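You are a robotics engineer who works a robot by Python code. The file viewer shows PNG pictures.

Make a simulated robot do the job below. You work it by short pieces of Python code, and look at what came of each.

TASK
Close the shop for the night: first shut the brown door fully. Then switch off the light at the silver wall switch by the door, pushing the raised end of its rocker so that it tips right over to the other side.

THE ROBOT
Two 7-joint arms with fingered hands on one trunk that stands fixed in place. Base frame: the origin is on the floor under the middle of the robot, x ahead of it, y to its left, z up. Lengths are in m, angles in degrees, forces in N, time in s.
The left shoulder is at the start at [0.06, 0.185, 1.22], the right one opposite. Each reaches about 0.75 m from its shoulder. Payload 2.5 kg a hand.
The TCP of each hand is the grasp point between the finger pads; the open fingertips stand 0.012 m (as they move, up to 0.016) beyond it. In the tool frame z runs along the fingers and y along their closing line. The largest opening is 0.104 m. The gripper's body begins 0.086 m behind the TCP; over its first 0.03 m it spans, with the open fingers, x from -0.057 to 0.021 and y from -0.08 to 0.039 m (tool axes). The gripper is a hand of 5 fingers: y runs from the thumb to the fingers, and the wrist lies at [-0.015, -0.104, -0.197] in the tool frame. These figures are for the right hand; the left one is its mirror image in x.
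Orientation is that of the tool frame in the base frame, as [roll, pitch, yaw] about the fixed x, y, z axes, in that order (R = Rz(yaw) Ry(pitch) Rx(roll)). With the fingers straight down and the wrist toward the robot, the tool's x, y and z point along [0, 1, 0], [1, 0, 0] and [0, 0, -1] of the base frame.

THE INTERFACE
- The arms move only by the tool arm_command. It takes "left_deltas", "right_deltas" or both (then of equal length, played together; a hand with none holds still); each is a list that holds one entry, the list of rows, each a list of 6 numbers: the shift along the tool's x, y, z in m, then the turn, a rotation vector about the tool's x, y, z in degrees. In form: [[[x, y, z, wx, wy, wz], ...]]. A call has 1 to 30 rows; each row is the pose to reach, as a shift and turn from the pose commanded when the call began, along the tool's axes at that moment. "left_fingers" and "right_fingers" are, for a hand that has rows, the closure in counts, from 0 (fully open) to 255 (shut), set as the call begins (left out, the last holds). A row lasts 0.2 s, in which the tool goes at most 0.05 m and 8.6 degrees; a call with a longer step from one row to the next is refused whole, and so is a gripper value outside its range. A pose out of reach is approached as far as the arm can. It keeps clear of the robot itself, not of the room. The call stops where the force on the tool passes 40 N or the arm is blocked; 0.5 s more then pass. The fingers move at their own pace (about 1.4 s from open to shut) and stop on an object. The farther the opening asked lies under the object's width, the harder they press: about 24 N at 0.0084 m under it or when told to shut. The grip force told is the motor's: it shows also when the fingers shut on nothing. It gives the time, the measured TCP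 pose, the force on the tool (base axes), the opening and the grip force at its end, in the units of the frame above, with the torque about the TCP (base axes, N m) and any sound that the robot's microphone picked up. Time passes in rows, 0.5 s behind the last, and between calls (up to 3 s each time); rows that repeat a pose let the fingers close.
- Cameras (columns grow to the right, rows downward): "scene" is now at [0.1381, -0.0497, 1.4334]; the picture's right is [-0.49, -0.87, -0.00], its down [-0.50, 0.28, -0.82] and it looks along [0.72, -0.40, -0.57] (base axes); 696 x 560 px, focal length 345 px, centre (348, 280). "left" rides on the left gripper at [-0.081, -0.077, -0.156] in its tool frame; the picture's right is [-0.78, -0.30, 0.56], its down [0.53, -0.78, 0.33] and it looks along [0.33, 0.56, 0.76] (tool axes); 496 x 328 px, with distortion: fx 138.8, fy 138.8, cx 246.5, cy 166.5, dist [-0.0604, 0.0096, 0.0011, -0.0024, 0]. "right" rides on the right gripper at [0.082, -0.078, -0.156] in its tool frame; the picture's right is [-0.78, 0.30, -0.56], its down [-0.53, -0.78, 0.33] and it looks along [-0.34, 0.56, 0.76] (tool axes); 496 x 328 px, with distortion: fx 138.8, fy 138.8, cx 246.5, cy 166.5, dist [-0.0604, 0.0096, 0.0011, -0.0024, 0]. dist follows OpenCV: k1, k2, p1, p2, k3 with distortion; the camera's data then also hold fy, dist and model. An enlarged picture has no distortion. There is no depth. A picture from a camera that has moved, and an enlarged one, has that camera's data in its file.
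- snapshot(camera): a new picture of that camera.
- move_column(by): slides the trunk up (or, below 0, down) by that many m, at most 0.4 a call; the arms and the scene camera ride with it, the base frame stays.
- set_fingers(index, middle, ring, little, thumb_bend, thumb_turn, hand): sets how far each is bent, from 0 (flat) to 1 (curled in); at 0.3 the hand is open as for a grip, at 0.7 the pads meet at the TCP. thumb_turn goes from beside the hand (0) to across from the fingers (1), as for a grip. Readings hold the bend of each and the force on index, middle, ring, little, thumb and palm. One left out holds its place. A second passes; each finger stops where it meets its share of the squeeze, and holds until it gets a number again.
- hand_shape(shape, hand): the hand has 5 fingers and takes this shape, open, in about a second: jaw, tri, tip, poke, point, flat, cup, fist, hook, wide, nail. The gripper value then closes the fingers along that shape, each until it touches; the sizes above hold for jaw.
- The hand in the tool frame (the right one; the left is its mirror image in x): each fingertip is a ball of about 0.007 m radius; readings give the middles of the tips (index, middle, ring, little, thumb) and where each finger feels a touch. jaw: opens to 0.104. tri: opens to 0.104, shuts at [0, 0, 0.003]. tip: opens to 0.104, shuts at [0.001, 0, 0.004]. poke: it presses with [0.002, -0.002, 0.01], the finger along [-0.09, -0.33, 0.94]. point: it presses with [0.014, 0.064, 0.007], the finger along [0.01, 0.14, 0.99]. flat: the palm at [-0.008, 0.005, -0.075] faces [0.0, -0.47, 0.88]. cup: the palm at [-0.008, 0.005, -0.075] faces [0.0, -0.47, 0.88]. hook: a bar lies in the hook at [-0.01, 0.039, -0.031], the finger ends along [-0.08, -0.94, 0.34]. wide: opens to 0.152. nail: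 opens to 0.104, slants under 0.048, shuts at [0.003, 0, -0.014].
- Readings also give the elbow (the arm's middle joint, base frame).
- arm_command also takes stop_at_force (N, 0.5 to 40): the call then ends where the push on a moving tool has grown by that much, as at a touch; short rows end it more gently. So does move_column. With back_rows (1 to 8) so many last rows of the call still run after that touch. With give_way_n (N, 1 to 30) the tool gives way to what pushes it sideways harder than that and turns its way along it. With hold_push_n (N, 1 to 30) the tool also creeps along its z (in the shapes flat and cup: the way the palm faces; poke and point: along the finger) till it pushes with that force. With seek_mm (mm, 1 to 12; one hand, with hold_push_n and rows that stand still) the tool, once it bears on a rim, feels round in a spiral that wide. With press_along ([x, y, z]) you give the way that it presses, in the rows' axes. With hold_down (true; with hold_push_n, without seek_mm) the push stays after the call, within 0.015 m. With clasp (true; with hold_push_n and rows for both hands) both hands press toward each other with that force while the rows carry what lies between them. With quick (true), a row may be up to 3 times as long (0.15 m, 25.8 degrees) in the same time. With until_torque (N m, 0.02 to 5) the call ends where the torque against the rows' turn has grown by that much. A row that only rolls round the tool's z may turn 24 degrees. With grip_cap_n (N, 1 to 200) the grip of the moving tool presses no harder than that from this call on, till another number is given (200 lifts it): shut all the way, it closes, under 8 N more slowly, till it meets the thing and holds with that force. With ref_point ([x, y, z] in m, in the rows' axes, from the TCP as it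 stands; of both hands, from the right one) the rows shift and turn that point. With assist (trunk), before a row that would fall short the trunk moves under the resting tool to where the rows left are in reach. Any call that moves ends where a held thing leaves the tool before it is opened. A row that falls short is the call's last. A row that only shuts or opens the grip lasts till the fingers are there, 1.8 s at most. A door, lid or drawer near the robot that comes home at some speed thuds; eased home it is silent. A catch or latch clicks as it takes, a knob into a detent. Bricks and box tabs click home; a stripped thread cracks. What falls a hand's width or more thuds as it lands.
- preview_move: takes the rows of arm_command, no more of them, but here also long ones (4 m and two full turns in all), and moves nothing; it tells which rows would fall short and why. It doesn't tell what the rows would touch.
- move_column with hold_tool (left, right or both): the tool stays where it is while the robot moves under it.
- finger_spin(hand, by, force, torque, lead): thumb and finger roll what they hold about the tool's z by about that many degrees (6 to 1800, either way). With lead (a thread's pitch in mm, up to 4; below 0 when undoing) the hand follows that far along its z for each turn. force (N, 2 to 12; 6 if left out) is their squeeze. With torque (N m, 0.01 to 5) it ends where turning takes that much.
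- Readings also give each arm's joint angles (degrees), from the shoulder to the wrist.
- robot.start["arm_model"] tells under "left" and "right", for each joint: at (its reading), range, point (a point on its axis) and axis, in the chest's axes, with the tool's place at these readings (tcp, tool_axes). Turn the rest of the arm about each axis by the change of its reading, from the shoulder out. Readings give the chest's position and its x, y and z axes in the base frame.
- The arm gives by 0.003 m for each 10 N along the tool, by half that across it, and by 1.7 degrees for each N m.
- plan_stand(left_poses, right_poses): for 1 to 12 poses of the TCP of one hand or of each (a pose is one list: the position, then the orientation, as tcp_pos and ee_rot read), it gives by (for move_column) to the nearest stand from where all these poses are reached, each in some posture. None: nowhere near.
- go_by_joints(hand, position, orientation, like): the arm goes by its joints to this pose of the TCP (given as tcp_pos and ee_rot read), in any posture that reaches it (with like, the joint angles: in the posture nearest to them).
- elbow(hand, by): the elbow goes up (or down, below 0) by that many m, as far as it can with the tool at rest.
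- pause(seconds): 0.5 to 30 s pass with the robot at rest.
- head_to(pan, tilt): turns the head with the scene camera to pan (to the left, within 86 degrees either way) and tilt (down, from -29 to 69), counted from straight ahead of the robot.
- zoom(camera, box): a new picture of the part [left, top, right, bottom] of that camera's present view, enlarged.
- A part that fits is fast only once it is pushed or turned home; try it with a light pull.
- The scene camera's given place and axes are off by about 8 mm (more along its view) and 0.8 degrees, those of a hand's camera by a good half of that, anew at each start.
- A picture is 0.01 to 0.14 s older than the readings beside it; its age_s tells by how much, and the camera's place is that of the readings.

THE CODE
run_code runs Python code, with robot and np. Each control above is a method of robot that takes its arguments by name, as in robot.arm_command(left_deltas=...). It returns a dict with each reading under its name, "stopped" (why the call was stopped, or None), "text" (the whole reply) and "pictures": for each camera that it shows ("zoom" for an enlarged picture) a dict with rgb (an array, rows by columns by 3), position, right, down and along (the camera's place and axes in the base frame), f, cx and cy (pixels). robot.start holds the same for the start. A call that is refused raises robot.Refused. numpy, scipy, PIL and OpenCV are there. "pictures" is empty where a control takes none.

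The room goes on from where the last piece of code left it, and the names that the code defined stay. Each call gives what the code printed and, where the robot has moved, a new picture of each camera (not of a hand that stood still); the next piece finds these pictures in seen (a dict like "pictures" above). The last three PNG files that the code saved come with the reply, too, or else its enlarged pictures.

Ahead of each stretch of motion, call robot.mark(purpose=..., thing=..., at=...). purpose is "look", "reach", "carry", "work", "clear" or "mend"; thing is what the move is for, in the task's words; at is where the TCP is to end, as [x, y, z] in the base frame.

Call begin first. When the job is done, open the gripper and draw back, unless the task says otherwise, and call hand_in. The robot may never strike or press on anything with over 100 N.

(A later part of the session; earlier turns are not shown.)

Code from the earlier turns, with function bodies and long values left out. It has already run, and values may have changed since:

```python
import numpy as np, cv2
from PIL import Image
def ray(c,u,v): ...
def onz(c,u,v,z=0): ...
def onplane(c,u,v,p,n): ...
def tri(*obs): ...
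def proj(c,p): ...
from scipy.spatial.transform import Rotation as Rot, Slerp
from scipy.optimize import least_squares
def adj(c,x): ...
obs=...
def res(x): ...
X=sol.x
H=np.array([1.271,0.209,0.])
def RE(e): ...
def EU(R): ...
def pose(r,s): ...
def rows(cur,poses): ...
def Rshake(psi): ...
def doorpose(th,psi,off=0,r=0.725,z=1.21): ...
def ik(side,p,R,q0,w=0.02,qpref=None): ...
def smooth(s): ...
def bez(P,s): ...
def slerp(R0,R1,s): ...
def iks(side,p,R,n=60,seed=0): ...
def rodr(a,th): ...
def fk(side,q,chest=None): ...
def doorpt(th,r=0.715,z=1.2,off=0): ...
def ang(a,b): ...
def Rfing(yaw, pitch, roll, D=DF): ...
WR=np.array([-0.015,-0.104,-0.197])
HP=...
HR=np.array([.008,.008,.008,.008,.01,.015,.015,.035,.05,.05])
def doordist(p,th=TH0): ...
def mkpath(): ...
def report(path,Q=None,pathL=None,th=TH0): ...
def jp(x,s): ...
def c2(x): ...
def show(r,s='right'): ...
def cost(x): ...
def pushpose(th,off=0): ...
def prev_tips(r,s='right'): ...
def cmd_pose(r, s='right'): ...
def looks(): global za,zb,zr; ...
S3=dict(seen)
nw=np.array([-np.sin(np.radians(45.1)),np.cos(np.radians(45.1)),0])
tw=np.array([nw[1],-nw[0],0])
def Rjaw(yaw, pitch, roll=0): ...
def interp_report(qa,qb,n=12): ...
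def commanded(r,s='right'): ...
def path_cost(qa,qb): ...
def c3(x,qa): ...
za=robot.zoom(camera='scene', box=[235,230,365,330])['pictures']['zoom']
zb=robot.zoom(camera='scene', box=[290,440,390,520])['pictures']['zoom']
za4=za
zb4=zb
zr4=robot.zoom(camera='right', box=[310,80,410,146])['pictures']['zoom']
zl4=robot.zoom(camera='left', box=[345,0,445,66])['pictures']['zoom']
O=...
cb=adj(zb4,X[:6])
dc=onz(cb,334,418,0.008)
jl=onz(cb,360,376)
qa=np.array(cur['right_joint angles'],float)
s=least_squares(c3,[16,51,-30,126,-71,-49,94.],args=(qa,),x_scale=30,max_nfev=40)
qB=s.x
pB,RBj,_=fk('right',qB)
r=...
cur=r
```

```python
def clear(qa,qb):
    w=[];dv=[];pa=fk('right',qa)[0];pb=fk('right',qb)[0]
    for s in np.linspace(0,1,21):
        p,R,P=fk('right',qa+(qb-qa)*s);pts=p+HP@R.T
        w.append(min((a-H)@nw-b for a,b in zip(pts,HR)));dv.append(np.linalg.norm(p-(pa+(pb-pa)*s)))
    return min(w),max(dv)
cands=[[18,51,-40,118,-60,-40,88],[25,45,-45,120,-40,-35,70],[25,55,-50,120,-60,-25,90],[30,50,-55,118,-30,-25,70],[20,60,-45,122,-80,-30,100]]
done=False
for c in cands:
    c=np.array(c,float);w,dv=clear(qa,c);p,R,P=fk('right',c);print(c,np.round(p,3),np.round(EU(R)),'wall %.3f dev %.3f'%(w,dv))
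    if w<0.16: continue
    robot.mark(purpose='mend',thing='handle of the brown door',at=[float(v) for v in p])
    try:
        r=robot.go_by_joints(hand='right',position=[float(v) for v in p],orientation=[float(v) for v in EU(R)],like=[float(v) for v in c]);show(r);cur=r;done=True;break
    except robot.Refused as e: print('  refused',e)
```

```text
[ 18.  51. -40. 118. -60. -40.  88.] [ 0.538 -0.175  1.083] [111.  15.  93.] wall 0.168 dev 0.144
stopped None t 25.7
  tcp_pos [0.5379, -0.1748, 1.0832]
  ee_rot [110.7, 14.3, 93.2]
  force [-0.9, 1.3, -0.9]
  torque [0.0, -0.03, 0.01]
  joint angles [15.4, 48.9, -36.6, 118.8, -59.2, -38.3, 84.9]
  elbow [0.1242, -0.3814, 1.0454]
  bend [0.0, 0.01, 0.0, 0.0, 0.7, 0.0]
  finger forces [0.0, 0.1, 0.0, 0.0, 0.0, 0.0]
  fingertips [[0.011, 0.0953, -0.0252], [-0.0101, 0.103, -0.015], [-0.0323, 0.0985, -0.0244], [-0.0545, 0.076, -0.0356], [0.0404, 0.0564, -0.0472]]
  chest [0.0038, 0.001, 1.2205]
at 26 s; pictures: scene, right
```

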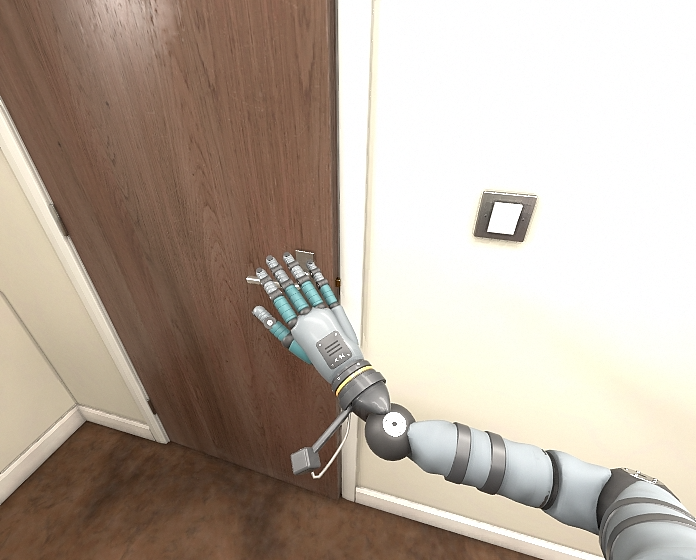

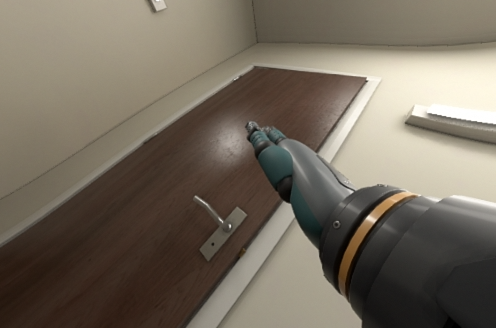

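```python
S5=dict(seen)
zs5=robot.zoom(camera='scene', box=[460,180,550,252])['pictures']['zoom']
zr5=robot.zoom(camera='right', box=[170,185,290,265])['pictures']['zoom']
Image.fromarray(zs5['rgb']).save('z1.png');Image.fromarray(zr5['rgb']).resize((992,648),Image.LANCZOS).save('z2.png')
qa=np.array(cur['right_joint angles'],float); CH=np.array(cur['chest position']); CA=np.array(cur['chest axes']).T
THn=43.1
un=np.array([np.cos(np.radians(THn)),np.sin(np.radians(THn)),0]);nn_=np.array([-un[1],un[0],0])
bend=np.array([0.697,-0.238,1.032]); G=bend+un*0.078+[0,0,0.003]
def turn(pose_,deg,c=None):
    c=bend if c is None else c
    Rt=Rot.from_rotvec(nn_*np.radians(deg)).as_matrix(); return c+Rt@(pose_[0]-c),Rt@pose_[1]
def swing(pose_,deg):
    Rt=Rot.from_euler('z',deg,degrees=True).as_matrix(); return H+Rt@(pose_[0]-H),Rt@pose_[1]
print(turn((G,np.eye(3)),30)[0],G)
for dz in (0,0.08,0.14):
  for yaw,pit in((-25,28),(-25,38),(-32,32)):
    Rg=Rjaw(yaw,pit);out=[]
    for ps in ((G,Rg),turn((G,Rg),35),swing(turn((G,Rg),35),2.7),swing((G,Rg),2.7)):
        w=ps[0]+ps[1]@WR;out.append(np.linalg.norm(w-[0.06,-0.185,1.22-dz]))
    print(dz,yaw,pit,np.round(out,3))
```

```text
[ 0.7474 -0.1908  0.9956] [ 0.754  -0.1847  1.035 ]
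0 -25 28 [0.526 0.527 0.537 0.536]
0 -25 38 [0.516 0.538 0.547 0.527]
0 -32 32 [0.536 0.546 0.554 0.544]
0.08 -25 28 [0.503 0.506 0.516 0.514]
0.08 -25 38 [0.5   0.522 0.532 0.511]
0.08 -32 32 [0.516 0.526 0.534 0.525]
0.14 -25 28 [0.494 0.498 0.509 0.505]
0.14 -25 38 [0.495 0.518 0.528 0.507]
0.14 -32 32 [0.509 0.518 0.526 0.518]
at 26 s; pictures: z1.png, z2.png
```

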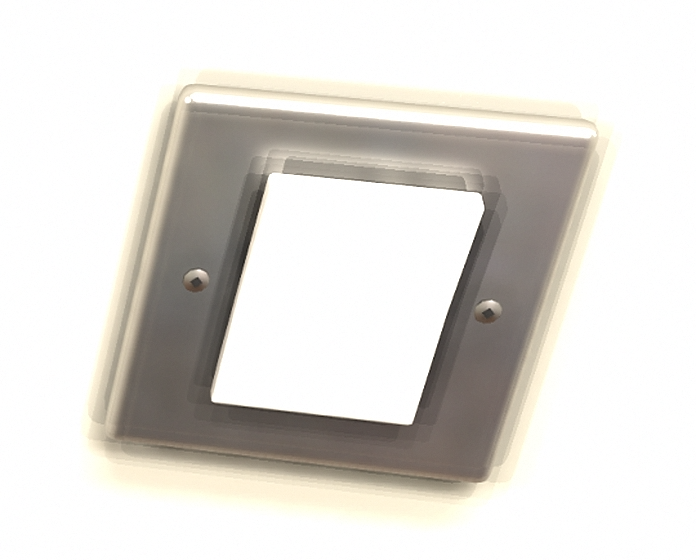

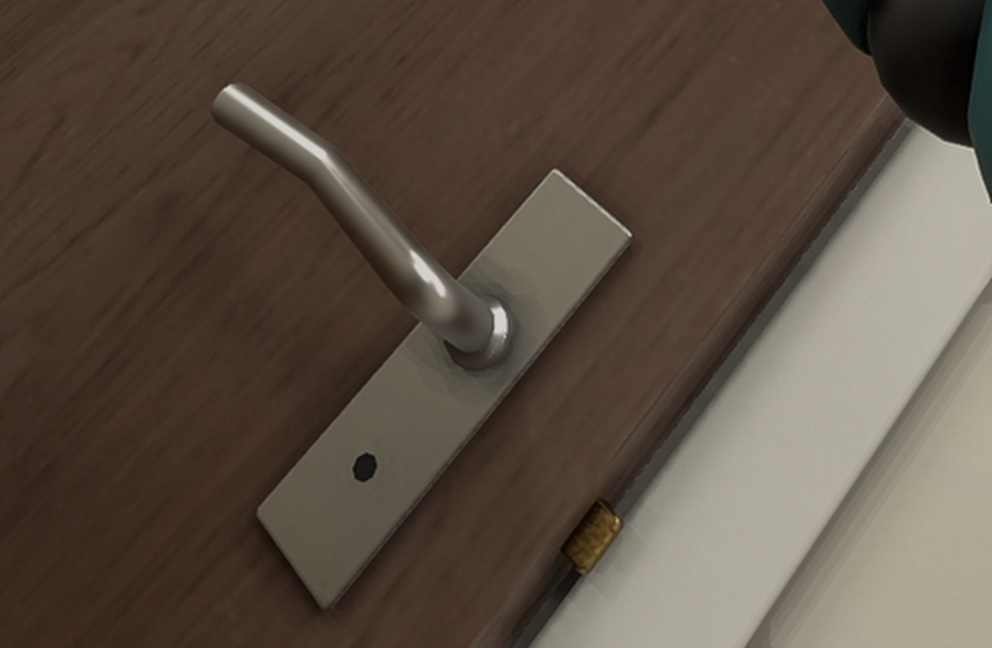

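```python
def adjc(c,x):
    c=dict(c); M=np.c_[c['right'],c['down'],c['along']]
    c['position']=np.array(c['position'])+M@x[:3]
    M=M@Rot.from_rotvec(x[3:6]).as_matrix()
    c['right'],c['down'],c['along']=M.T
    return c
OB=dict(obs)
cid=[0,2,1]
for k,o in O.items(): OB['n_'+k]=(None,[(ci,)+oo for ci,oo in zip(cid,o)])
for k,(u,v) in dict(key=(365,467),pbr=(326,607),pbl=(257,514),tip=(226,102),kink=(321,169),bend=(436,303)).items(): OB['n_'+k][1].append((2,zr5,u/2,v/2))
OB['n_ptl']=(None,[(2,zr4,329/2,248/2),(2,zr5,554/2,170/2)])
OB['n_ptr']=(None,[(2,zr4,482/2,197/2),(2,zr5,631/2,236/2)])
def bundle(OB):
    names=list(OB);P0=[tri(*[(o[1],o[2],o[3]) for o in OB[k][1]])[0] for k in names]
    def res(x):
        r=[]
        for i in range(3):
            s=1 if i==0 else 0.55
            r+=list(x[6*i:6*i+3]/(0.006*s))+list(x[6*i+3:6*i+6]/np.radians(0.6*s))
        for j,k in enumerate(names):
            p=x[18+3*j:21+3*j]
            if OB[k][0] is not None: r.append((p[2]-OB[k][0])/0.003)
            for ci,pic,u,v in OB[k][1]:
                r+=list((proj(adjc(pic,x[6*ci:6*ci+6]),p)-[u,v])/pic['f']/0.003)
        return np.array(r)
    s=least_squares(res,np.r_[np.zeros(18),np.ravel(P0)],loss='soft_l1');print('cost',s.cost)
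    return s.x[:18].reshape(3,6),{k:s.x[18+3*j:21+3*j] for j,k in enumerate(names)}
XC,PN=bundle(OB)
print(XC[:,:3],np.degrees(XC[:,3:]))
for k,p in PN.items(): print(k,p,'r %.3f out %.3f'%(-(p-H)@tw,(p-H)@nw))
c=adjc(zs5,XC[0])
for nm,uv,o in (('ptl',(180,92),0.012),('ptr',(598,127),0.012),('pbl',(112,438),0.012),('pbr',(488,481),0.012),('sl',(195,280),0.012),('sr',(488,311),0.012),('rtl',(268,175),0.016),('rtr',(484,200),0.016),('rbl',(211,400),0.016),('rbr',(412,425),0.016)):
    p=onplane(c,*uv,H+nw*o,nw);print(nm,p,'r %.4f'%(-(p-H)@tw))
```

```text
cost 15.573486017271701
[[ 0.0005 -0.0038  0.0028]
 [ 0.0017  0.0017  0.0061]
 [ 0.0062 -0.0016 -0.0023]] [[ 0.5575  0.0771 -0.282 ]
 [-0.3594  0.0191  0.1632]
 [ 0.0667 -0.1789 -0.0887]]
rjamb [ 0.6602 -0.3805  0.0001] r 0.849 out 0.017
rjamb_in [ 0.7004 -0.3457 -0.    ] r 0.796 out 0.013
ljamb [ 1.2949  0.2611 -0.    ] r -0.054 out 0.020
hingefloor [ 1.2646  0.2093 -0.    ] r 0.004 out 0.005
knuckle_top [1.2589 0.2091 0.2947] r 0.009 out 0.009
dc_near [ 0.534  -0.0633  0.0079] r 0.713 out 0.330
dc_far [ 0.5458 -0.0991  0.008 ] r 0.730 out 0.296
latch [ 0.5276 -0.0877  1.014 ] r 0.735 out 0.317
plate_tl [ 0.6031 -0.0345  1.0845] r 0.644 out 0.301
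plate_tr [ 0.5666 -0.0482  1.085 ] r 0.679 out 0.317
htip [0.6754 0.0431 1.0207] r 0.538 out 0.305
hbend [0.571  0.0082 1.0295] r 0.636 out 0.354
corner [1.5558 0.5306 0.    ] r -0.429 out 0.025
n_key [ 0.7359 -0.2775  0.9674] r 0.722 out 0.036
n_pbr [ 0.7233 -0.2929  0.9333] r 0.742 out 0.034
n_pbl [ 0.7515 -0.2651  0.9331] r 0.703 out 0.033
n_tip [ 0.7885 -0.1641  1.0183] r 0.605 out 0.078
n_kink [ 0.7442 -0.1974  1.026 ] r 0.660 out 0.086
n_bend [ 0.7037 -0.2421  1.0218] r 0.720 out 0.083
n_ptl [ 0.7505 -0.2653  1.0805] r 0.703 out 0.034
n_ptr [ 0.7214 -0.2925  1.0807] r 0.743 out 0.035
ptl [ 0.5237 -0.5239  1.2354] r 1.0467
ptr [ 0.4646 -0.5832  1.2364] r 1.1303
pbl [ 0.5217 -0.5259  1.152 ] r 1.0494
pbr [ 0.4639 -0.5839  1.1529] r 1.1314
sl [ 0.515  -0.5327  1.193 ] r 1.0590
sr [ 0.4716 -0.5762  1.1934] r 1.1204
rtl [ 0.5058 -0.5362  1.2204] r 1.0680
rtr [ 0.4747 -0.5674  1.2197] r 1.1120
rbl [ 0.5057 -0.5363  1.1664] r 1.0682
rbr [ 0.4752 -0.5669  1.1661] r 1.1114
at 26 s; pictures: none, as the robot has not moved
```

```python
bend=np.array([0.7037,-0.2421,1.020]); GL=np.array([0.751,-0.192,1.025])
Rg=Rjaw(-22,26); G=GL+Rg[:,2]*0.005
robot.mark(purpose='reach',thing='handle of the brown door',at=[float(v) for v in G])
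r=robot.move_column(by=-0.15,hold_tool='right');print(r['stopped'],r['right_tcp_pos'],r['chest position'])
r=robot.hand_shape(shape='jaw',hand='right');cur=r
cmdR=commanded(cur);print(cmdR[0],EU(cmdR[1]),cur['right_tcp_pos'],cur['right_joint angles'])
fw=np.array([np.cos(np.radians(-22)),np.sin(np.radians(-22)),-0.2])
N=13
app=[]
for i in range(1,N+1):
    s=smooth(i/N)*0.8+0.2*(1-(1-i/N)**2)
    app.append((bez([cmdR[0],G-fw*0.11,G],s),slerp(cmdR[1],Rg,min(1,s*1.25))))
g=(G,Rg)
chk=[turn(g,18),turn(g,38),swing(turn(g,38),2.8),swing(g,2.8)]
pv=robot.preview_move(right_deltas=[rows(cmdR,app+chk)]);print(pv['text'].splitlines()[0])
if pv['text'].startswith('every'):
    r=robot.arm_command(right_deltas=[rows(cmdR,app)],right_fingers=70);show(r);cur=r;cmdR=g;print(G,r['right_finger_gap'])
    zr=robot.zoom(camera='right', box=[170,90,330,230])['pictures']['zoom']
    za=robot.zoom(camera='scene', box=[220,150,380,280])['pictures']['zoom']
    Image.fromarray(zr['rgb']).resize((992,648),Image.LANCZOS).save('z1.png');Image.fromarray(za['rgb']).save('z2.png')
```

```text
None [0.5378, -0.1754, 1.0852] [0.0028, -0.0001, 1.0716]
[ 0.5382 -0.1753  1.0823] [110.6137  14.5497  93.2914] [0.538, -0.1741, 1.0845] [43.5, 57.5, -38.5, 130.5, -14.7, -49.7, 59.5]
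every row is in reach
stopped None t 32.7
  tcp_pos [0.7553, -0.1921, 1.0223]
  ee_rot [116.0, 0.2, 67.8]
  force [1.2, -0.3, 0.4]
  torque [-0.01, -0.02, -0.01]
  joint angles [64.6, 10.8, -43.1, 53.6, -48.5, -47.2, 81.6]
  elbow [0.3074, -0.2251, 0.9698]
  bend [0.41, 0.41, 0.41, 0.42, 0.41, 0.99]
  finger forces [0.0, 0.1, 0.1, 0.0, 0.0, 0.0]
  fingertips [[0.0055, 0.0435, 0.0037], [-0.0111, 0.0448, 0.0048], [-0.0262, 0.0443, 0.0004], [-0.0438, 0.0471, -0.0137], [0.0006, -0.044, 0.0023]]
  chest [0.0036, 0.0017, 1.0708]
  > right joints allow a turn about the tool's z of: [30.0, -70.0]
[ 0.7552 -0.1937  1.0228] 0.0751
at 33 s; pictures: scene, right, left, z1.png, z2.png
```

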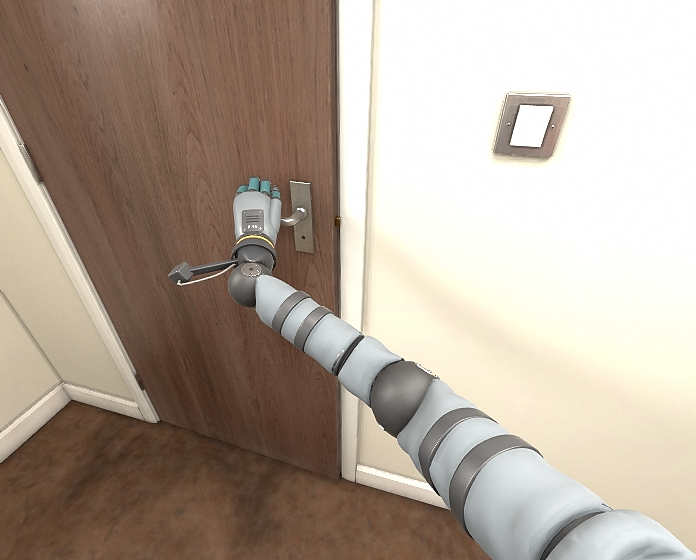

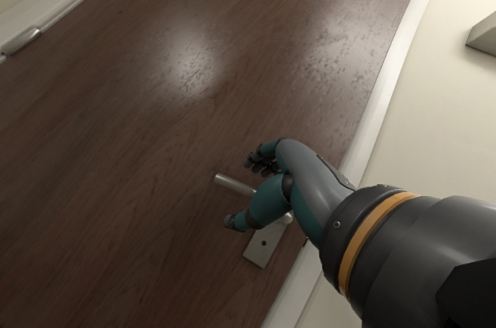

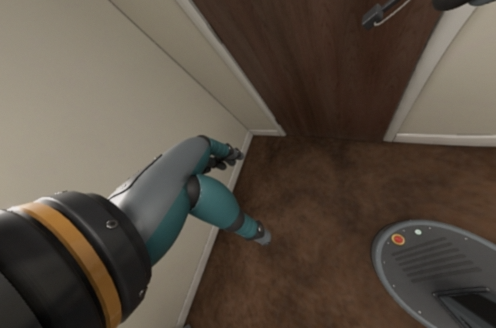

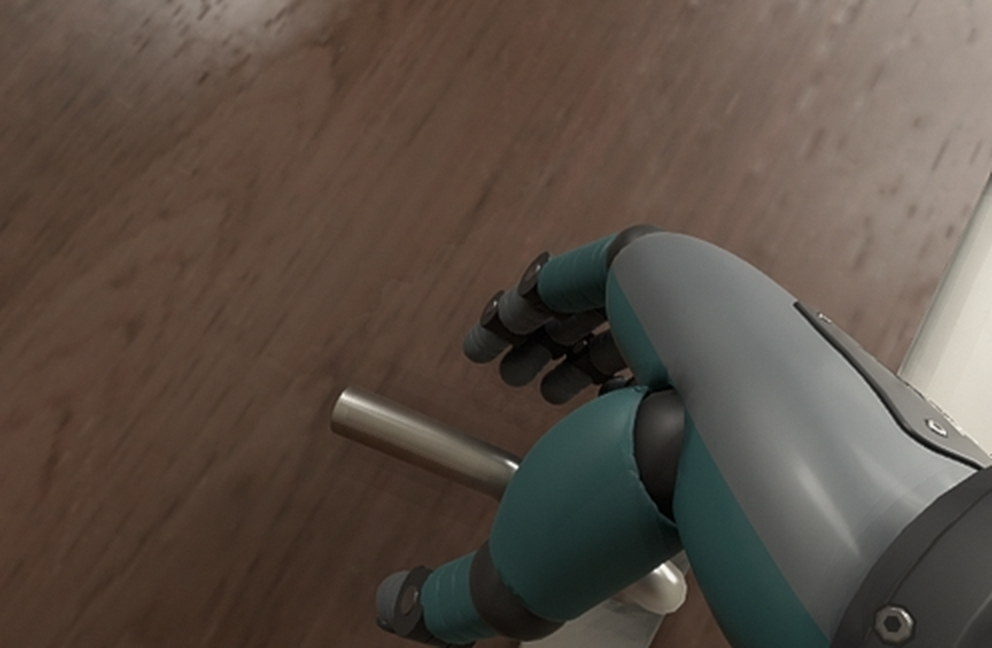

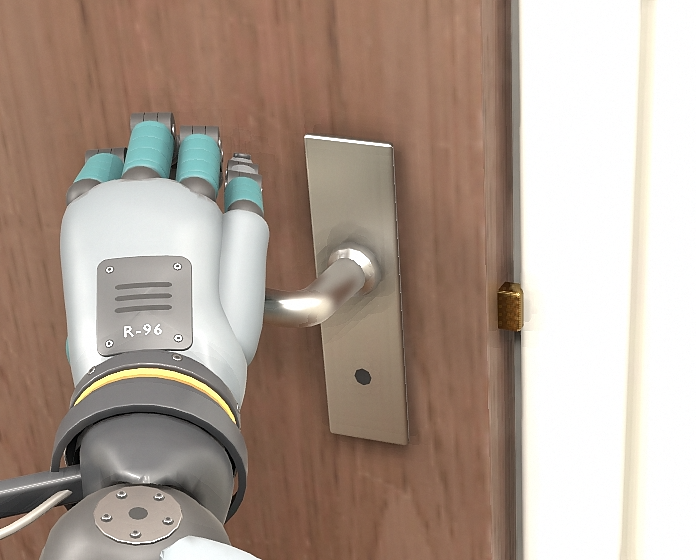

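```python
S6=dict(seen); zr6=zr; za6=za
zk6=robot.zoom(camera='right', box=[205,195,315,275])['pictures']['zoom']
zs6=robot.zoom(camera='scene', box=[485,85,580,165])['pictures']['zoom']
Image.fromarray(zk6['rgb']).resize((992,648),Image.LANCZOS).save('z1.png');Image.fromarray(zs6['rgb']).save('z2.png')
OB['n_tip'][1].append((2,zr6,341/2,409/2))
for k,(u,v) in dict(key=(363,377),pbr=(406,444),pbl=(330,432),ptl=(305,137),ptr=(391,146),bend=(311,308)).items(): OB['n_'+k][1].append((0,za6,u,v))
XC,PN=bundle(OB)
p,R=pose(cur,'right')
for k in PN:
    if k[:2]=='n_': print(k,PN[k],'r %.3f out %.3f'%(-(PN[k]-H)@tw,(PN[k]-H)@nw),'tool',R.T@(PN[k]-p))
c=adjc(zr6,XC[2])
for f in cur['right_fingertips']: print(proj(c,p+R@np.array(f))*2, proj(zr6,p+R@np.array(f))*2)
print('kink',proj(c,PN['n_kink'])*2,'tip',proj(c,PN['n_tip'])*2)
for k in('n_key','n_pbl','n_pbr'):print(k,proj(adjc(zk6,XC[2]),PN[k])*2)
```

```text
cost 17.296788845604027
n_key [ 0.7371 -0.2774  0.9669] r 0.721 out 0.035 tool [-0.0857 -0.0433  0.0383]
n_pbr [ 0.7244 -0.2927  0.9327] r 0.741 out 0.033 tool [-0.1045 -0.0767  0.0479]
n_pbl [ 0.7528 -0.2649  0.9326] r 0.702 out 0.033 tool [-0.0681 -0.0699  0.0621]
n_tip [ 0.7898 -0.1635  1.0184] r 0.604 out 0.078 tool [0.0395 0.0059 0.0206]
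n_kink [ 0.7455 -0.1971  1.0257] r 0.659 out 0.086 tool [-0.0084 -0.0002 -0.0079]
n_bend [ 0.7051 -0.2422  1.0213] r 0.719 out 0.082 tool [-0.0654 -0.0132 -0.0242]
n_ptl [ 0.7519 -0.265   1.0799] r 0.702 out 0.033 tool [-0.069   0.0622 -0.0032]
n_ptr [ 0.7226 -0.2924  1.0801] r 0.742 out 0.035 tool [-0.1054  0.055  -0.0183]
[487.0395 357.8184] [500.7141 353.6482]
[521.7621 380.6055] [535.2971 376.6619]
[560.0024 399.7152] [573.805  395.8858]
[623.5074 407.4784] [638.0913 403.5709]
[410.6976 614.5799] [428.4104 612.9807]
kink [502.2699 480.7148] tip [340.9228 409.6299]
n_key [521.6898 385.8174]
n_pbl [358.2156 482.7683]
n_pbr [521.8795 588.1315]
at 33 s; pictures: z1.png, z2.png
```

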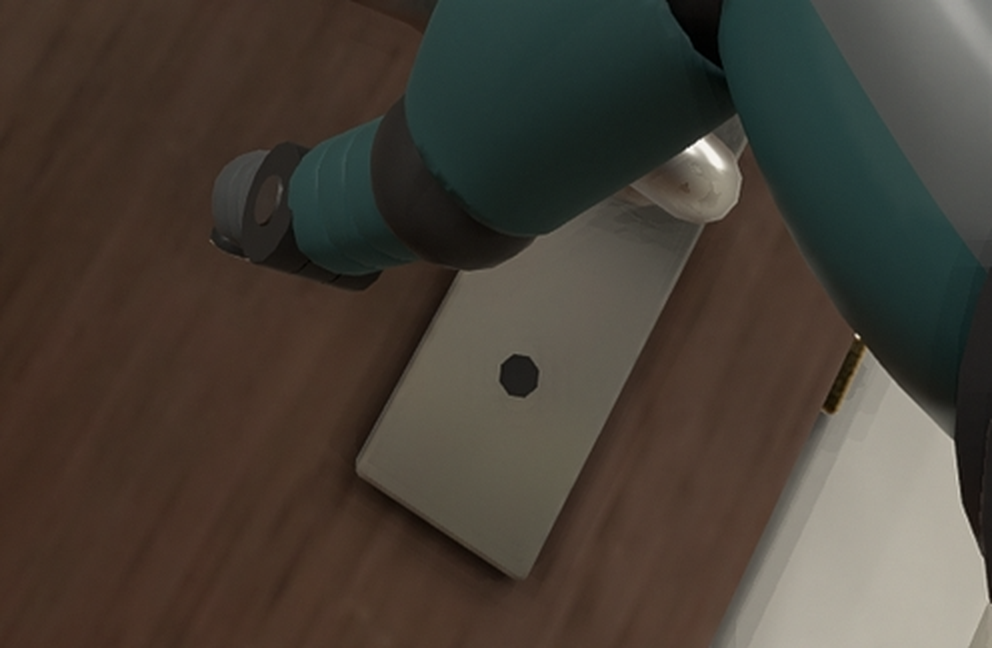

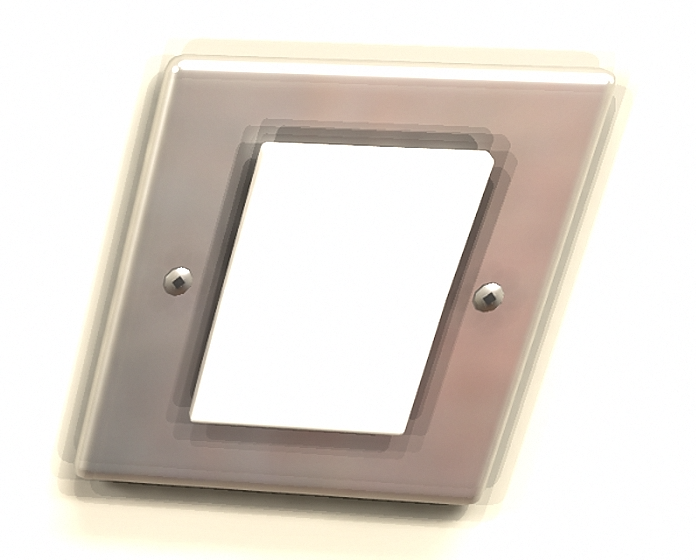

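```python
pj=onplane(adjc(S3['scene'],XC[0]),259,290.5,H+nw*0.064,nw);print('lever tip when wedged',pj,np.degrees(np.arcsin((1.018-pj[2])/0.116)))
bend=np.array([0.7051,-0.2422,1.021])
robot.mark(purpose='reach',thing='handle of the brown door',at=[float(v) for v in G])
r=robot.arm_command(right_deltas=[[[0,0,0,0,0,0]]],right_fingers=255);show(r);print(r['right_finger_gap'],r['right_gripper_force']);cur=r
if r['stopped'] is None and r['right_finger_gap']>0.008:
    tr=[turn(g,a) for a in (2,5,9,13,17,21,25,29,32,34)]
    robot.mark(purpose='work',thing='handle of the brown door',at=[float(v) for v in tr[-1][0]])
    r=robot.arm_command(right_deltas=[rows(cmdR,tr)],stop_at_force=30);show(r);print(r['right_finger_gap'],r['right_gripper_force'],tr[-1][0],EU(tr[-1][1]));cur=r
def looks2():
    global za,zr
    zr=robot.zoom(camera='right', box=[190,130,350,280])['pictures']['zoom']
    za=robot.zoom(camera='scene', box=[235,165,375,280])['pictures']['zoom']
    Image.fromarray(zr['rgb']).resize((992,648),Image.LANCZOS).save('z1.png');Image.fromarray(za['rgb']).save('z2.png')
looks2()
```

```text
lever tip when wedged [ 0.7938 -0.1792  0.98  ] 19.119094627641147
stopped None t 35.6
  tcp_pos [0.7569, -0.193, 1.022]
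  ee_rot [116.0, 0.2, 67.8]
  force [1.2, 0.3, 0.6]
  torque [0.03, -0.01, 0.0]
  joint angles [64.6, 10.8, -43.1, 53.6, -48.5, -47.1, 81.6]
  elbow [0.3074, -0.2251, 0.9698]
  bend [0.65, 0.7, 0.71, 0.71, 0.64, 1.0]
  finger forces [3.1, 1.1, 0.0, 0.0, 4.0, 0.1]
  fingertips [[0.0057, 0.0133, 0.0035], [-0.0103, 0.0071, 0.004], [-0.027, 0.004, 0.0], [-0.0431, 0.0059, -0.0124], [0.0001, -0.0139, 0.0015]]
  chest [0.0037, 0.0015, 1.0708]
  > right_touch: [[0.0067, 0.008, 0.0033], [-0.0083, 0.0033, 0.0007], -, -, [0.0011, -0.0089, 0.0012]]
  > right joints allow a turn about the tool's z of: [30.0, -70.0]
0.0092 23.9
stopped stopped in row 10 (right hand): the held thing left the tool; the commanded pose is now the measured one t 38.4
  tcp_pos [0.7459, -0.2015, 0.9849]
  ee_rot [131.7, 30.7, 72.3]
  force [0.0, 0.3, 1.4]
  torque [0.04, 0.02, -0.05]
  joint angles [68.7, 12.0, -47.1, 54.2, -22.8, -51.6, 36.6]
  elbow [0.313, -0.2263, 0.9871]
  bend [0.69, 0.72, 0.72, 0.71, 0.73, 1.0]
  finger forces [1.4, 0.1, 0.7, 0.0, 0.0, 0.0]
  fingertips [[0.0039, 0.0077, 0.0045], [-0.0116, 0.0, 0.0022], [-0.0274, 0.0007, 0.0], [-0.0433, 0.0024, -0.012], [-0.0001, 0.0016, -0.0009]]
  chest [0.0033, 0.002, 1.0708]
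  > right_touch: [[0.0125, 0.02, -0.041], -, [-0.032, 0.0031, 0.0047], -, -]
  > right joints allow a turn about the tool's z of: [30.0, -70.0]
  > stopped in row 10 (right hand): the held thing left the tool; the commanded pose is now the measured one
0.0 24.1 [ 0.7472 -0.2011  0.9835] [131.8541  30.4783  72.3448]
at 38 s; pictures: scene, right, z1.png, z2.png
```

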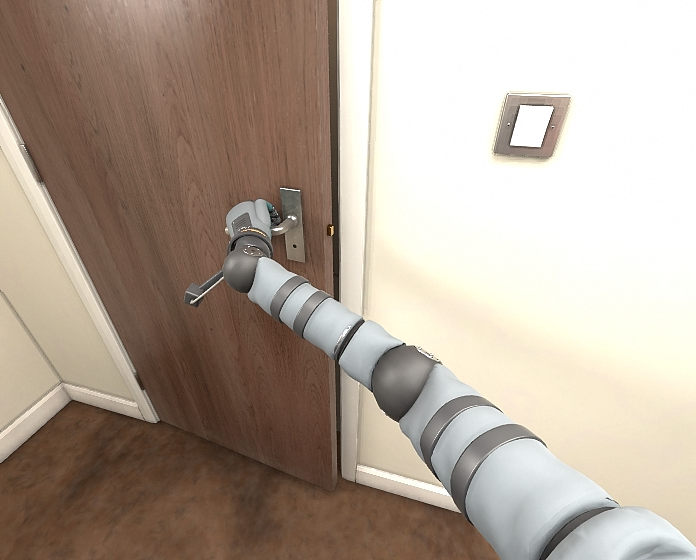

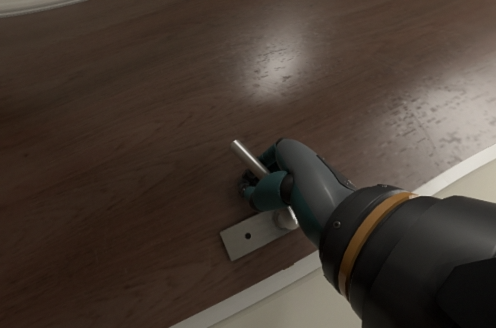

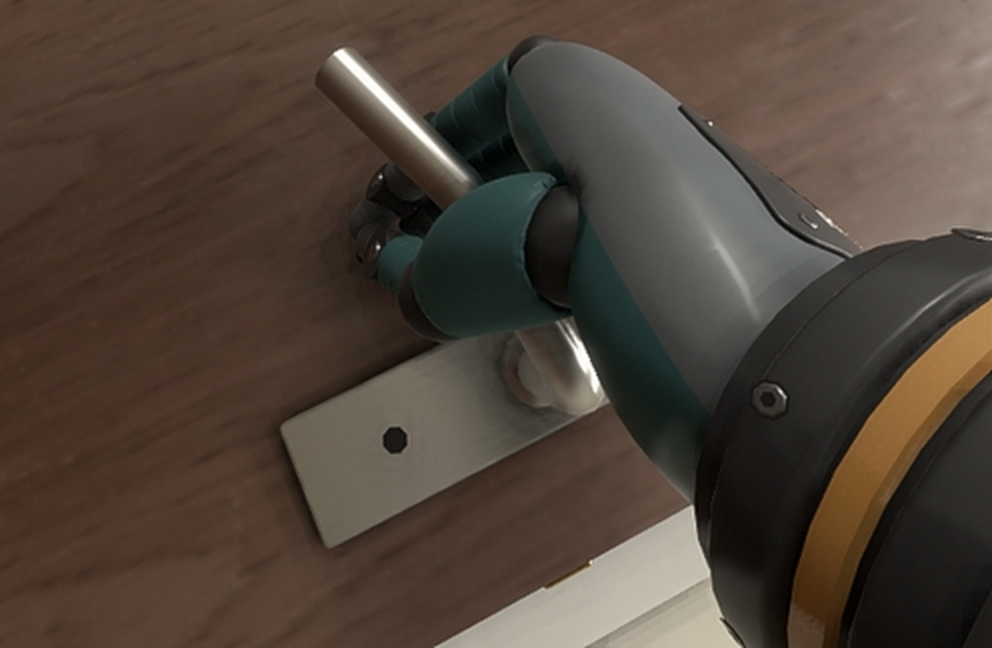

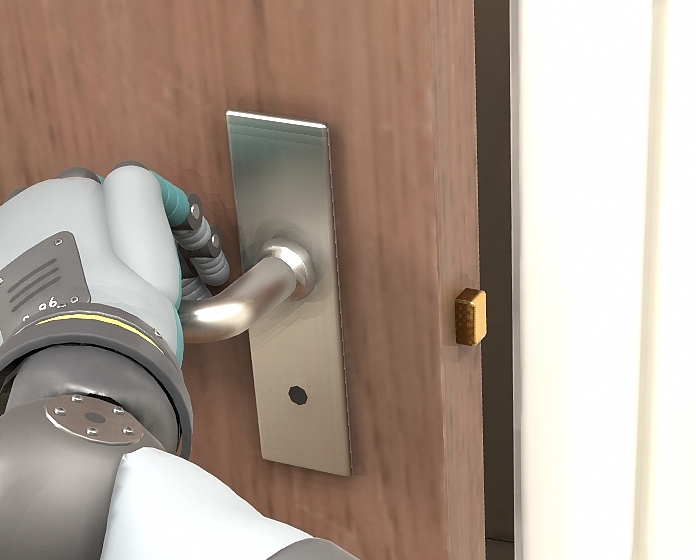

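```python
def door_state(key_r=None,key_s=None,tip_r=None):
    out=[]
    for pic,x,uv in ((zr,XC[2],key_r),(za,XC[0],key_s)):
        if uv is None: continue
        c=adjc(pic,x)
        f=lambda a: proj(c,swing((PN['n_key']+[0,0,a[1]],np.eye(3)),a[0])[0])-np.array(uv)
        s=least_squares(f,[0,0]);out.append(s.x[0]);print('door swing from ref %.2f deg = %.4f m, dz %.4f'%(s.x[0],np.radians(s.x[0])*0.72,s.x[1]))
    sw=out[0]
    if tip_r is not None:
        c=adjc(zr,XC[2])
        f=lambda a: proj(c,swing(turn((PN['n_tip'],np.eye(3)),a[0]),sw)[0])-np.array(tip_r)
        s=least_squares(f,[10.]);print('lever angle %.1f'%s.x[0],s.fun)
        return sw,s.x[0]
    return sw,None
print(tri((adjc(zr,XC[2]),395/2,440/2),(adjc(za,XC[0]),298,395)),PN['n_key'])
sw,la=door_state((395/2,440/2),(298,395),(333/2,64/2))
p,R=pose(cur,'right')
for k in('n_tip','n_kink','n_bend'):
    q=swing(turn((PN[k],np.eye(3)),la),sw)[0];print(k,q,R.T@(q-p))
a=np.radians(THn+sw);nd=np.array([-np.sin(a),np.cos(a),0]);face=swing((PN['n_key'],np.eye(3)),sw)[0]-nd*0.005
for f in cur['right_fingertips']:
    q=p+R@np.array(f);print('tip to face %.4f r %.3f z %.3f'%((q-face)@nd,np.linalg.norm((q-H)[:2]),q[2]))
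print('door normal in tool',R.T@-nd,'down in tool',R.T@[0,0,-1])
```

```text
(array([ 0.7144, -0.2486,  0.9655]), [0.001059079091907526, 0.0010590790919069166]) [ 0.7371 -0.2774  0.9669]
door swing from ref -2.02 deg = -0.0254 m, dz -0.0016
door swing from ref -3.08 deg = -0.0387 m, dz -0.0011
lever angle 8.6 [6.3832 9.7324]
n_tip [ 0.7757 -0.1474  1.0011] [ 0.0438  0.0414 -0.0209]
n_kink [ 0.7315 -0.1784  1.0166] [-0.001   0.0133 -0.0396]
n_bend [ 0.6896 -0.222   1.0213] [-0.0501 -0.0221 -0.0437]
tip to face 0.0262 r 0.658 z 0.985
tip to face 0.0241 r 0.674 z 0.990
tip to face 0.0185 r 0.686 z 0.999
tip to face 0.0206 r 0.697 z 1.015
tip to face 0.0311 r 0.666 z 0.986
door normal in tool [-0.4457  0.3713  0.8146] down in tool [ 0.5105 -0.642   0.572 ]
at 38 s; pictures: none, as the robot has not moved
```

```python
sw=-2.93
c=adjc(zr,XC[2])
s=least_squares(lambda a: proj(c,swing(turn((PN['n_tip'],np.eye(3)),a[0]),sw)[0])-np.array([333/2,64/2]),[10.]);la=s.x[0];print(la,s.fun)
for k in('n_tip','n_kink','n_bend'):
    q=swing(turn((PN[k],np.eye(3)),la),sw)[0];print(k,q,R.T@(q-p),proj(c,q)*2)
a=np.radians(THn+sw);nd=np.array([-np.sin(a),np.cos(a),0]);face=swing((PN['n_key'],np.eye(3)),sw)[0]-nd*0.005
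for f in cur['right_fingertips']:
    q=p+R@np.array(f);print('tip to face %.4f r %.3f z %.3f'%((q-face)@nd,np.linalg.norm((q-H)[:2]),q[2]))
print('door normal in tool',R.T@-nd,'down in tool',R.T@[0,0,-1])
zq=robot.zoom(camera='right', box=[220,130,310,240])['pictures']['zoom']
zp=robot.zoom(camera='scene', box=[215,190,305,260])['pictures']['zoom']
Image.fromarray(cv2.convertScaleAbs(zq['rgb'],alpha=1.8)).resize((992,648),Image.LANCZOS).save('z1.png');Image.fromarray(zp['rgb']).save('z2.png')
```

```text
9.286550822359706 [2.749  4.1299]
n_tip [ 0.7699 -0.1397  0.9998] [ 0.0493  0.0375 -0.028 ] [338.498   72.2599]
n_kink [ 0.7254 -0.1698  1.0159] [ 0.0048  0.0096 -0.0477] [464.6646 201.8867]
n_bend [ 0.6829 -0.2127  1.0213] [-0.0442 -0.0257 -0.053 ] [581.4451 397.3512]
tip to face 0.0158 r 0.658 z 0.985
tip to face 0.0133 r 0.674 z 0.990
tip to face 0.0076 r 0.686 z 0.999
tip to face 0.0095 r 0.697 z 1.015
tip to face 0.0205 r 0.666 z 0.986
door normal in tool [-0.4573  0.3606  0.8129] down in tool [ 0.5105 -0.642   0.572 ]
at 39 s; pictures: z1.png, z2.png
```

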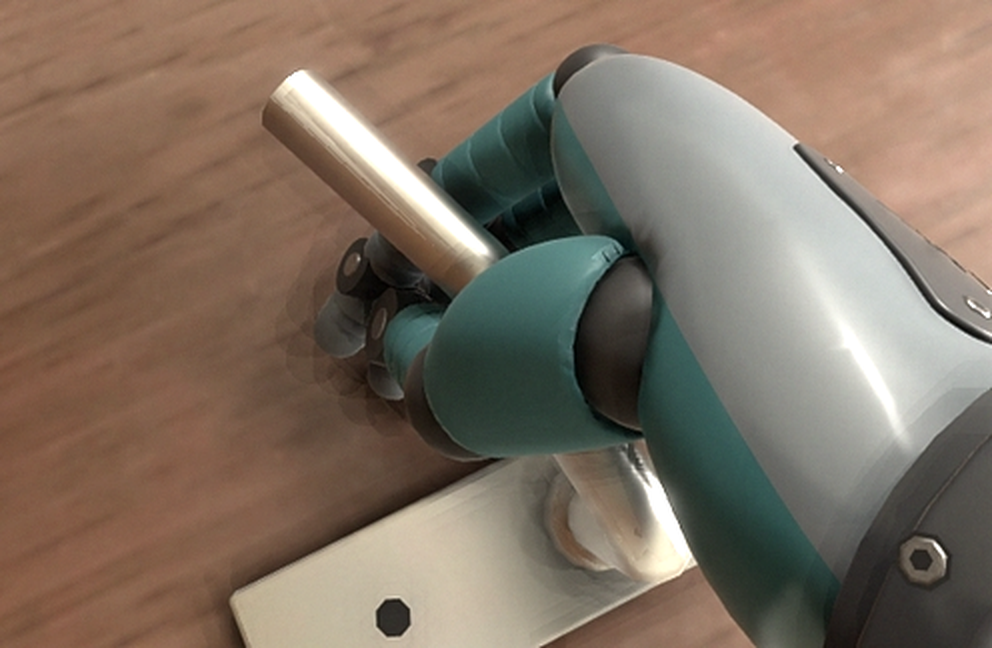

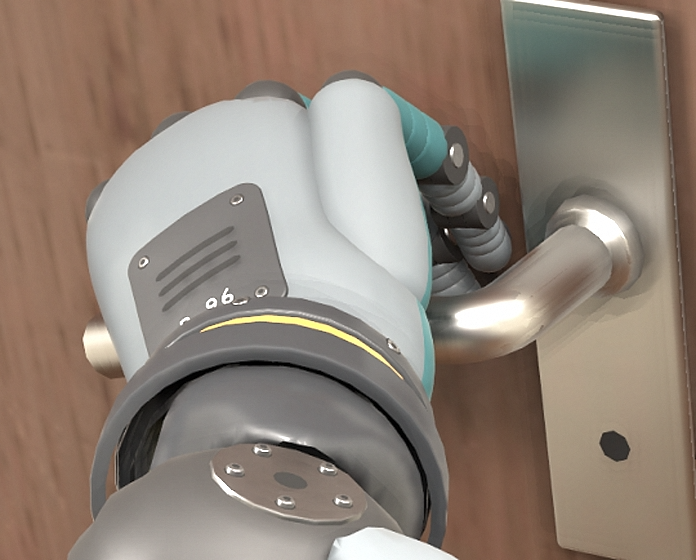

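```python
cmdR=commanded(cur);print(cmdR[0],EU(cmdR[1]))
SP=swing((bend,np.eye(3)),sw)[0]
def turn2(pose_,deg,c,ax,frac=0.6,pt=None):
    # carry the contact point round the spindle; the hand rolls by frac of the angle
    Rt=Rot.from_rotvec(ax*np.radians(deg)).as_matrix(); Rh=Rot.from_rotvec(ax*np.radians(deg*frac)).as_matrix()
    q=pose_[0]+pose_[1]@pt; q2=c+Rt@(q-c); R2=Rh@pose_[1]
    return q2-R2@pt,R2
CP=np.array([0.0125,0.02,-0.041])
tr=[turn2(cmdR,a,SP,nd,0.6,CP) for a in (2.5,6,10,14,18,22,25,28,31,34,36)]
pv=robot.preview_move(right_deltas=[rows(cmdR,tr+[swing(tr[-1],5.6),swing(cmdR,5.6)])]);print(pv['text'].splitlines()[0])
for ps in (tr[-1],swing(tr[-1],5.6)): print(np.linalg.norm(ps[0]+ps[1]@WR-[0.06,-0.185,1.07]))
if pv['text'].startswith('every'):
    robot.mark(purpose='work',thing='handle of the brown door',at=[float(v) for v in tr[-1][0]])
    r=robot.arm_command(right_deltas=[rows(cmdR,tr)],stop_at_force=9);show(r);cur=r;print(tr[-1][0])
    looks2()
```

```text
[ 0.7462 -0.1996  0.9859] [131.6228  30.3959  72.268 ]
every row is in reach
0.4895368147946866
0.5208477204384235
stopped stopped in row 11 (right hand): the force on the tool changed by as much as was asked; the commanded pose now lies on the row's line, as far along as the tool got t 41.9
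  tcp_pos [0.7303, -0.2125, 0.9575]
  ee_rot [147.0, 46.6, 81.4]
  force [4.2, 1.5, 2.5]
  torque [0.12, 0.05, -0.24]
  joint angles [70.5, 11.8, -49.7, 52.7, -12.3, -58.6, 15.7]
  elbow [0.316, -0.2284, 0.9973]
  bend [0.72, 0.73, 0.73, 0.72, 0.8, 1.0]
  finger forces [6.1, 0.0, 2.4, 0.0, 0.0, 0.1]
  fingertips [[0.0076, 0.0011, 0.0021], [-0.0096, -0.0002, 0.0017], [-0.027, -0.0042, -0.0006], [-0.0422, 0.0025, -0.0122], [0.0003, 0.0123, -0.0048]]
  chest [0.0039, 0.0022, 1.0708]
  > right_touch: [[0.0132, 0.0158, -0.0405], -, [-0.0333, 0.0013, 0.0021], -, -]
  > right joints allow a turn about the tool's z of: [40.0, -50.0]
  > stopped in row 11 (right hand): the force on the tool changed by as much as was asked; the commanded pose now lies on the row's line, as far along as the tool got
[ 0.7256 -0.217   0.9516]
at 42 s; pictures: scene, right, z1.png, z2.png
```

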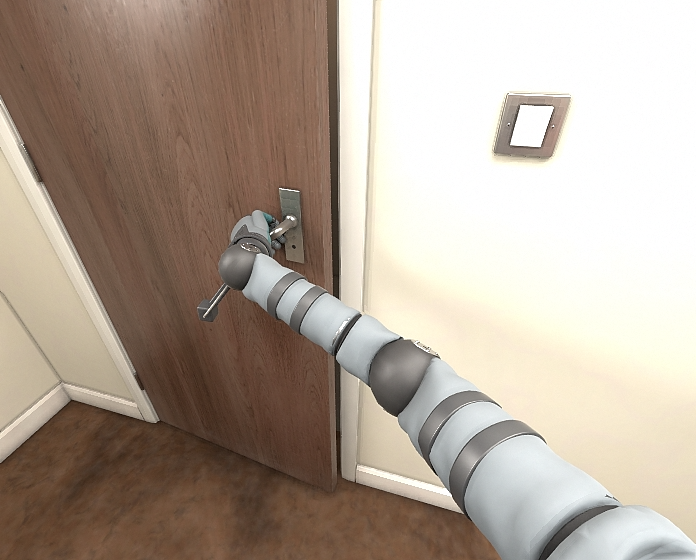

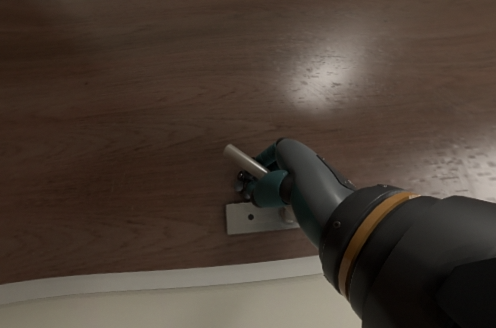

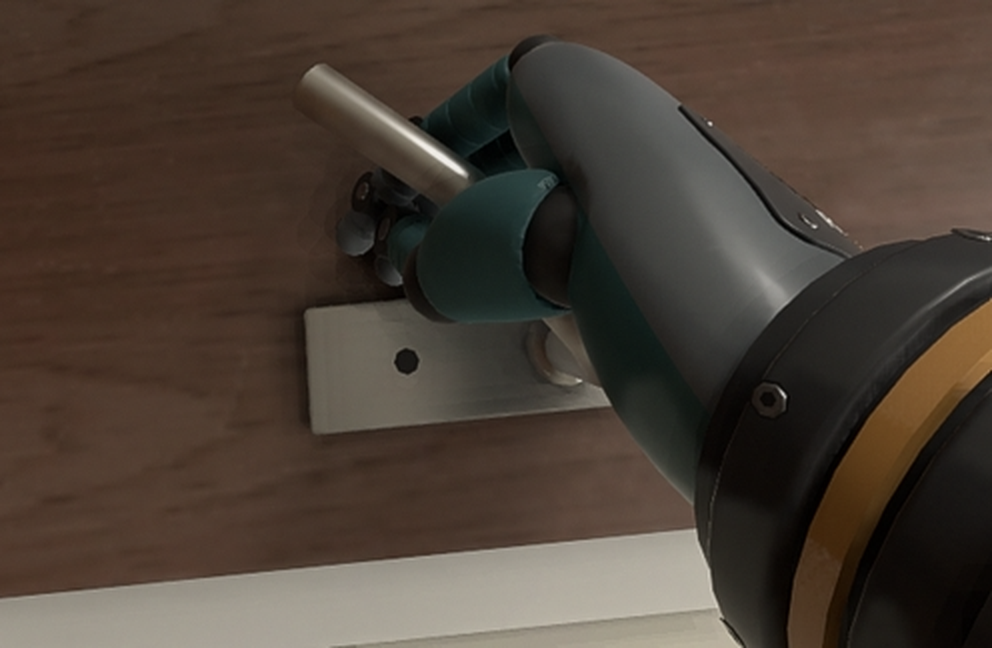

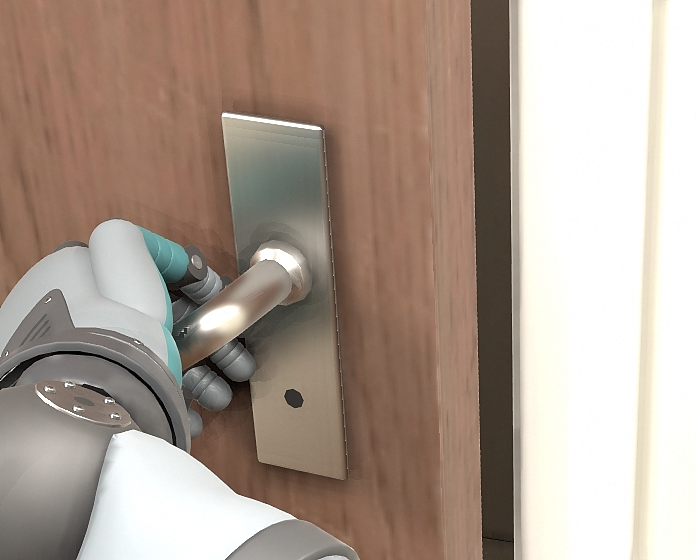

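```python
cmdR=commanded(cur);print(cmdR[0],EU(cmdR[1]));down=cmdR
for amax in (6.3,6.0,5.7):
    cl=[swing(cmdR,a) for a in np.linspace(0,amax,19)[1:]]
    pv=robot.preview_move(right_deltas=[rows(cmdR,cl)]);print(amax,pv['text'].splitlines()[0])
    if pv['text'].startswith('every'): break
assert pv['text'].startswith('every')
p_before=pose(cur,'right')[0]
robot.mark(purpose='work',thing='brown door',at=[float(v) for v in swing(cmdR,5.2)[0]])
r=robot.arm_command(right_deltas=[rows(cmdR,cl)],stop_at_force=14);show(r);cur=r
print('moved in',(p_before-pose(r,'right')[0])@nw)
looks2()
zb=robot.zoom(camera='scene', box=[290,420,390,500])['pictures']['zoom'];Image.fromarray(zb['rgb']).save('z3.png')
```

```text
[ 0.7309 -0.2145  0.955 ] [147.3488  46.7968  82.2359]
6.3 every row is in reach
stopped None t 46.1
  tcp_pos [0.78, -0.2641, 0.9582]
  ee_rot [146.8, 46.9, 87.8]
  force [-8.5, 8.0, 3.3]
  torque [-0.08, -0.16, -0.36]
  joint angles [84.3, 3.6, -46.9, 7.8, -7.7, -22.9, 8.5]
  elbow [0.3322, -0.1884, 1.0599]
  bend [0.72, 0.73, 0.75, 0.73, 0.8, 1.0]
  finger forces [3.3, 0.1, 5.7, 5.1, 0.0, 0.0]
  fingertips [[0.0076, 0.0011, 0.0021], [-0.0099, -0.0011, 0.0007], [-0.026, -0.0084, -0.0047], [-0.0396, -0.0012, -0.0135], [0.0003, 0.0123, -0.0048]]
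  chest [0.0026, 0.003, 1.0723]
  > right_touch: [[0.0146, 0.0171, -0.0451], -, [-0.0313, -0.0032, -0.0005], [-0.0429, -0.0038, -0.0067], -]
  > right joints allow a turn about the tool's z of: [0.0, 0.0]
  > heard: click
moved in 0.07162746298192908
at 46 s; pictures: scene, right, z1.png, z2.png, z3.png
```

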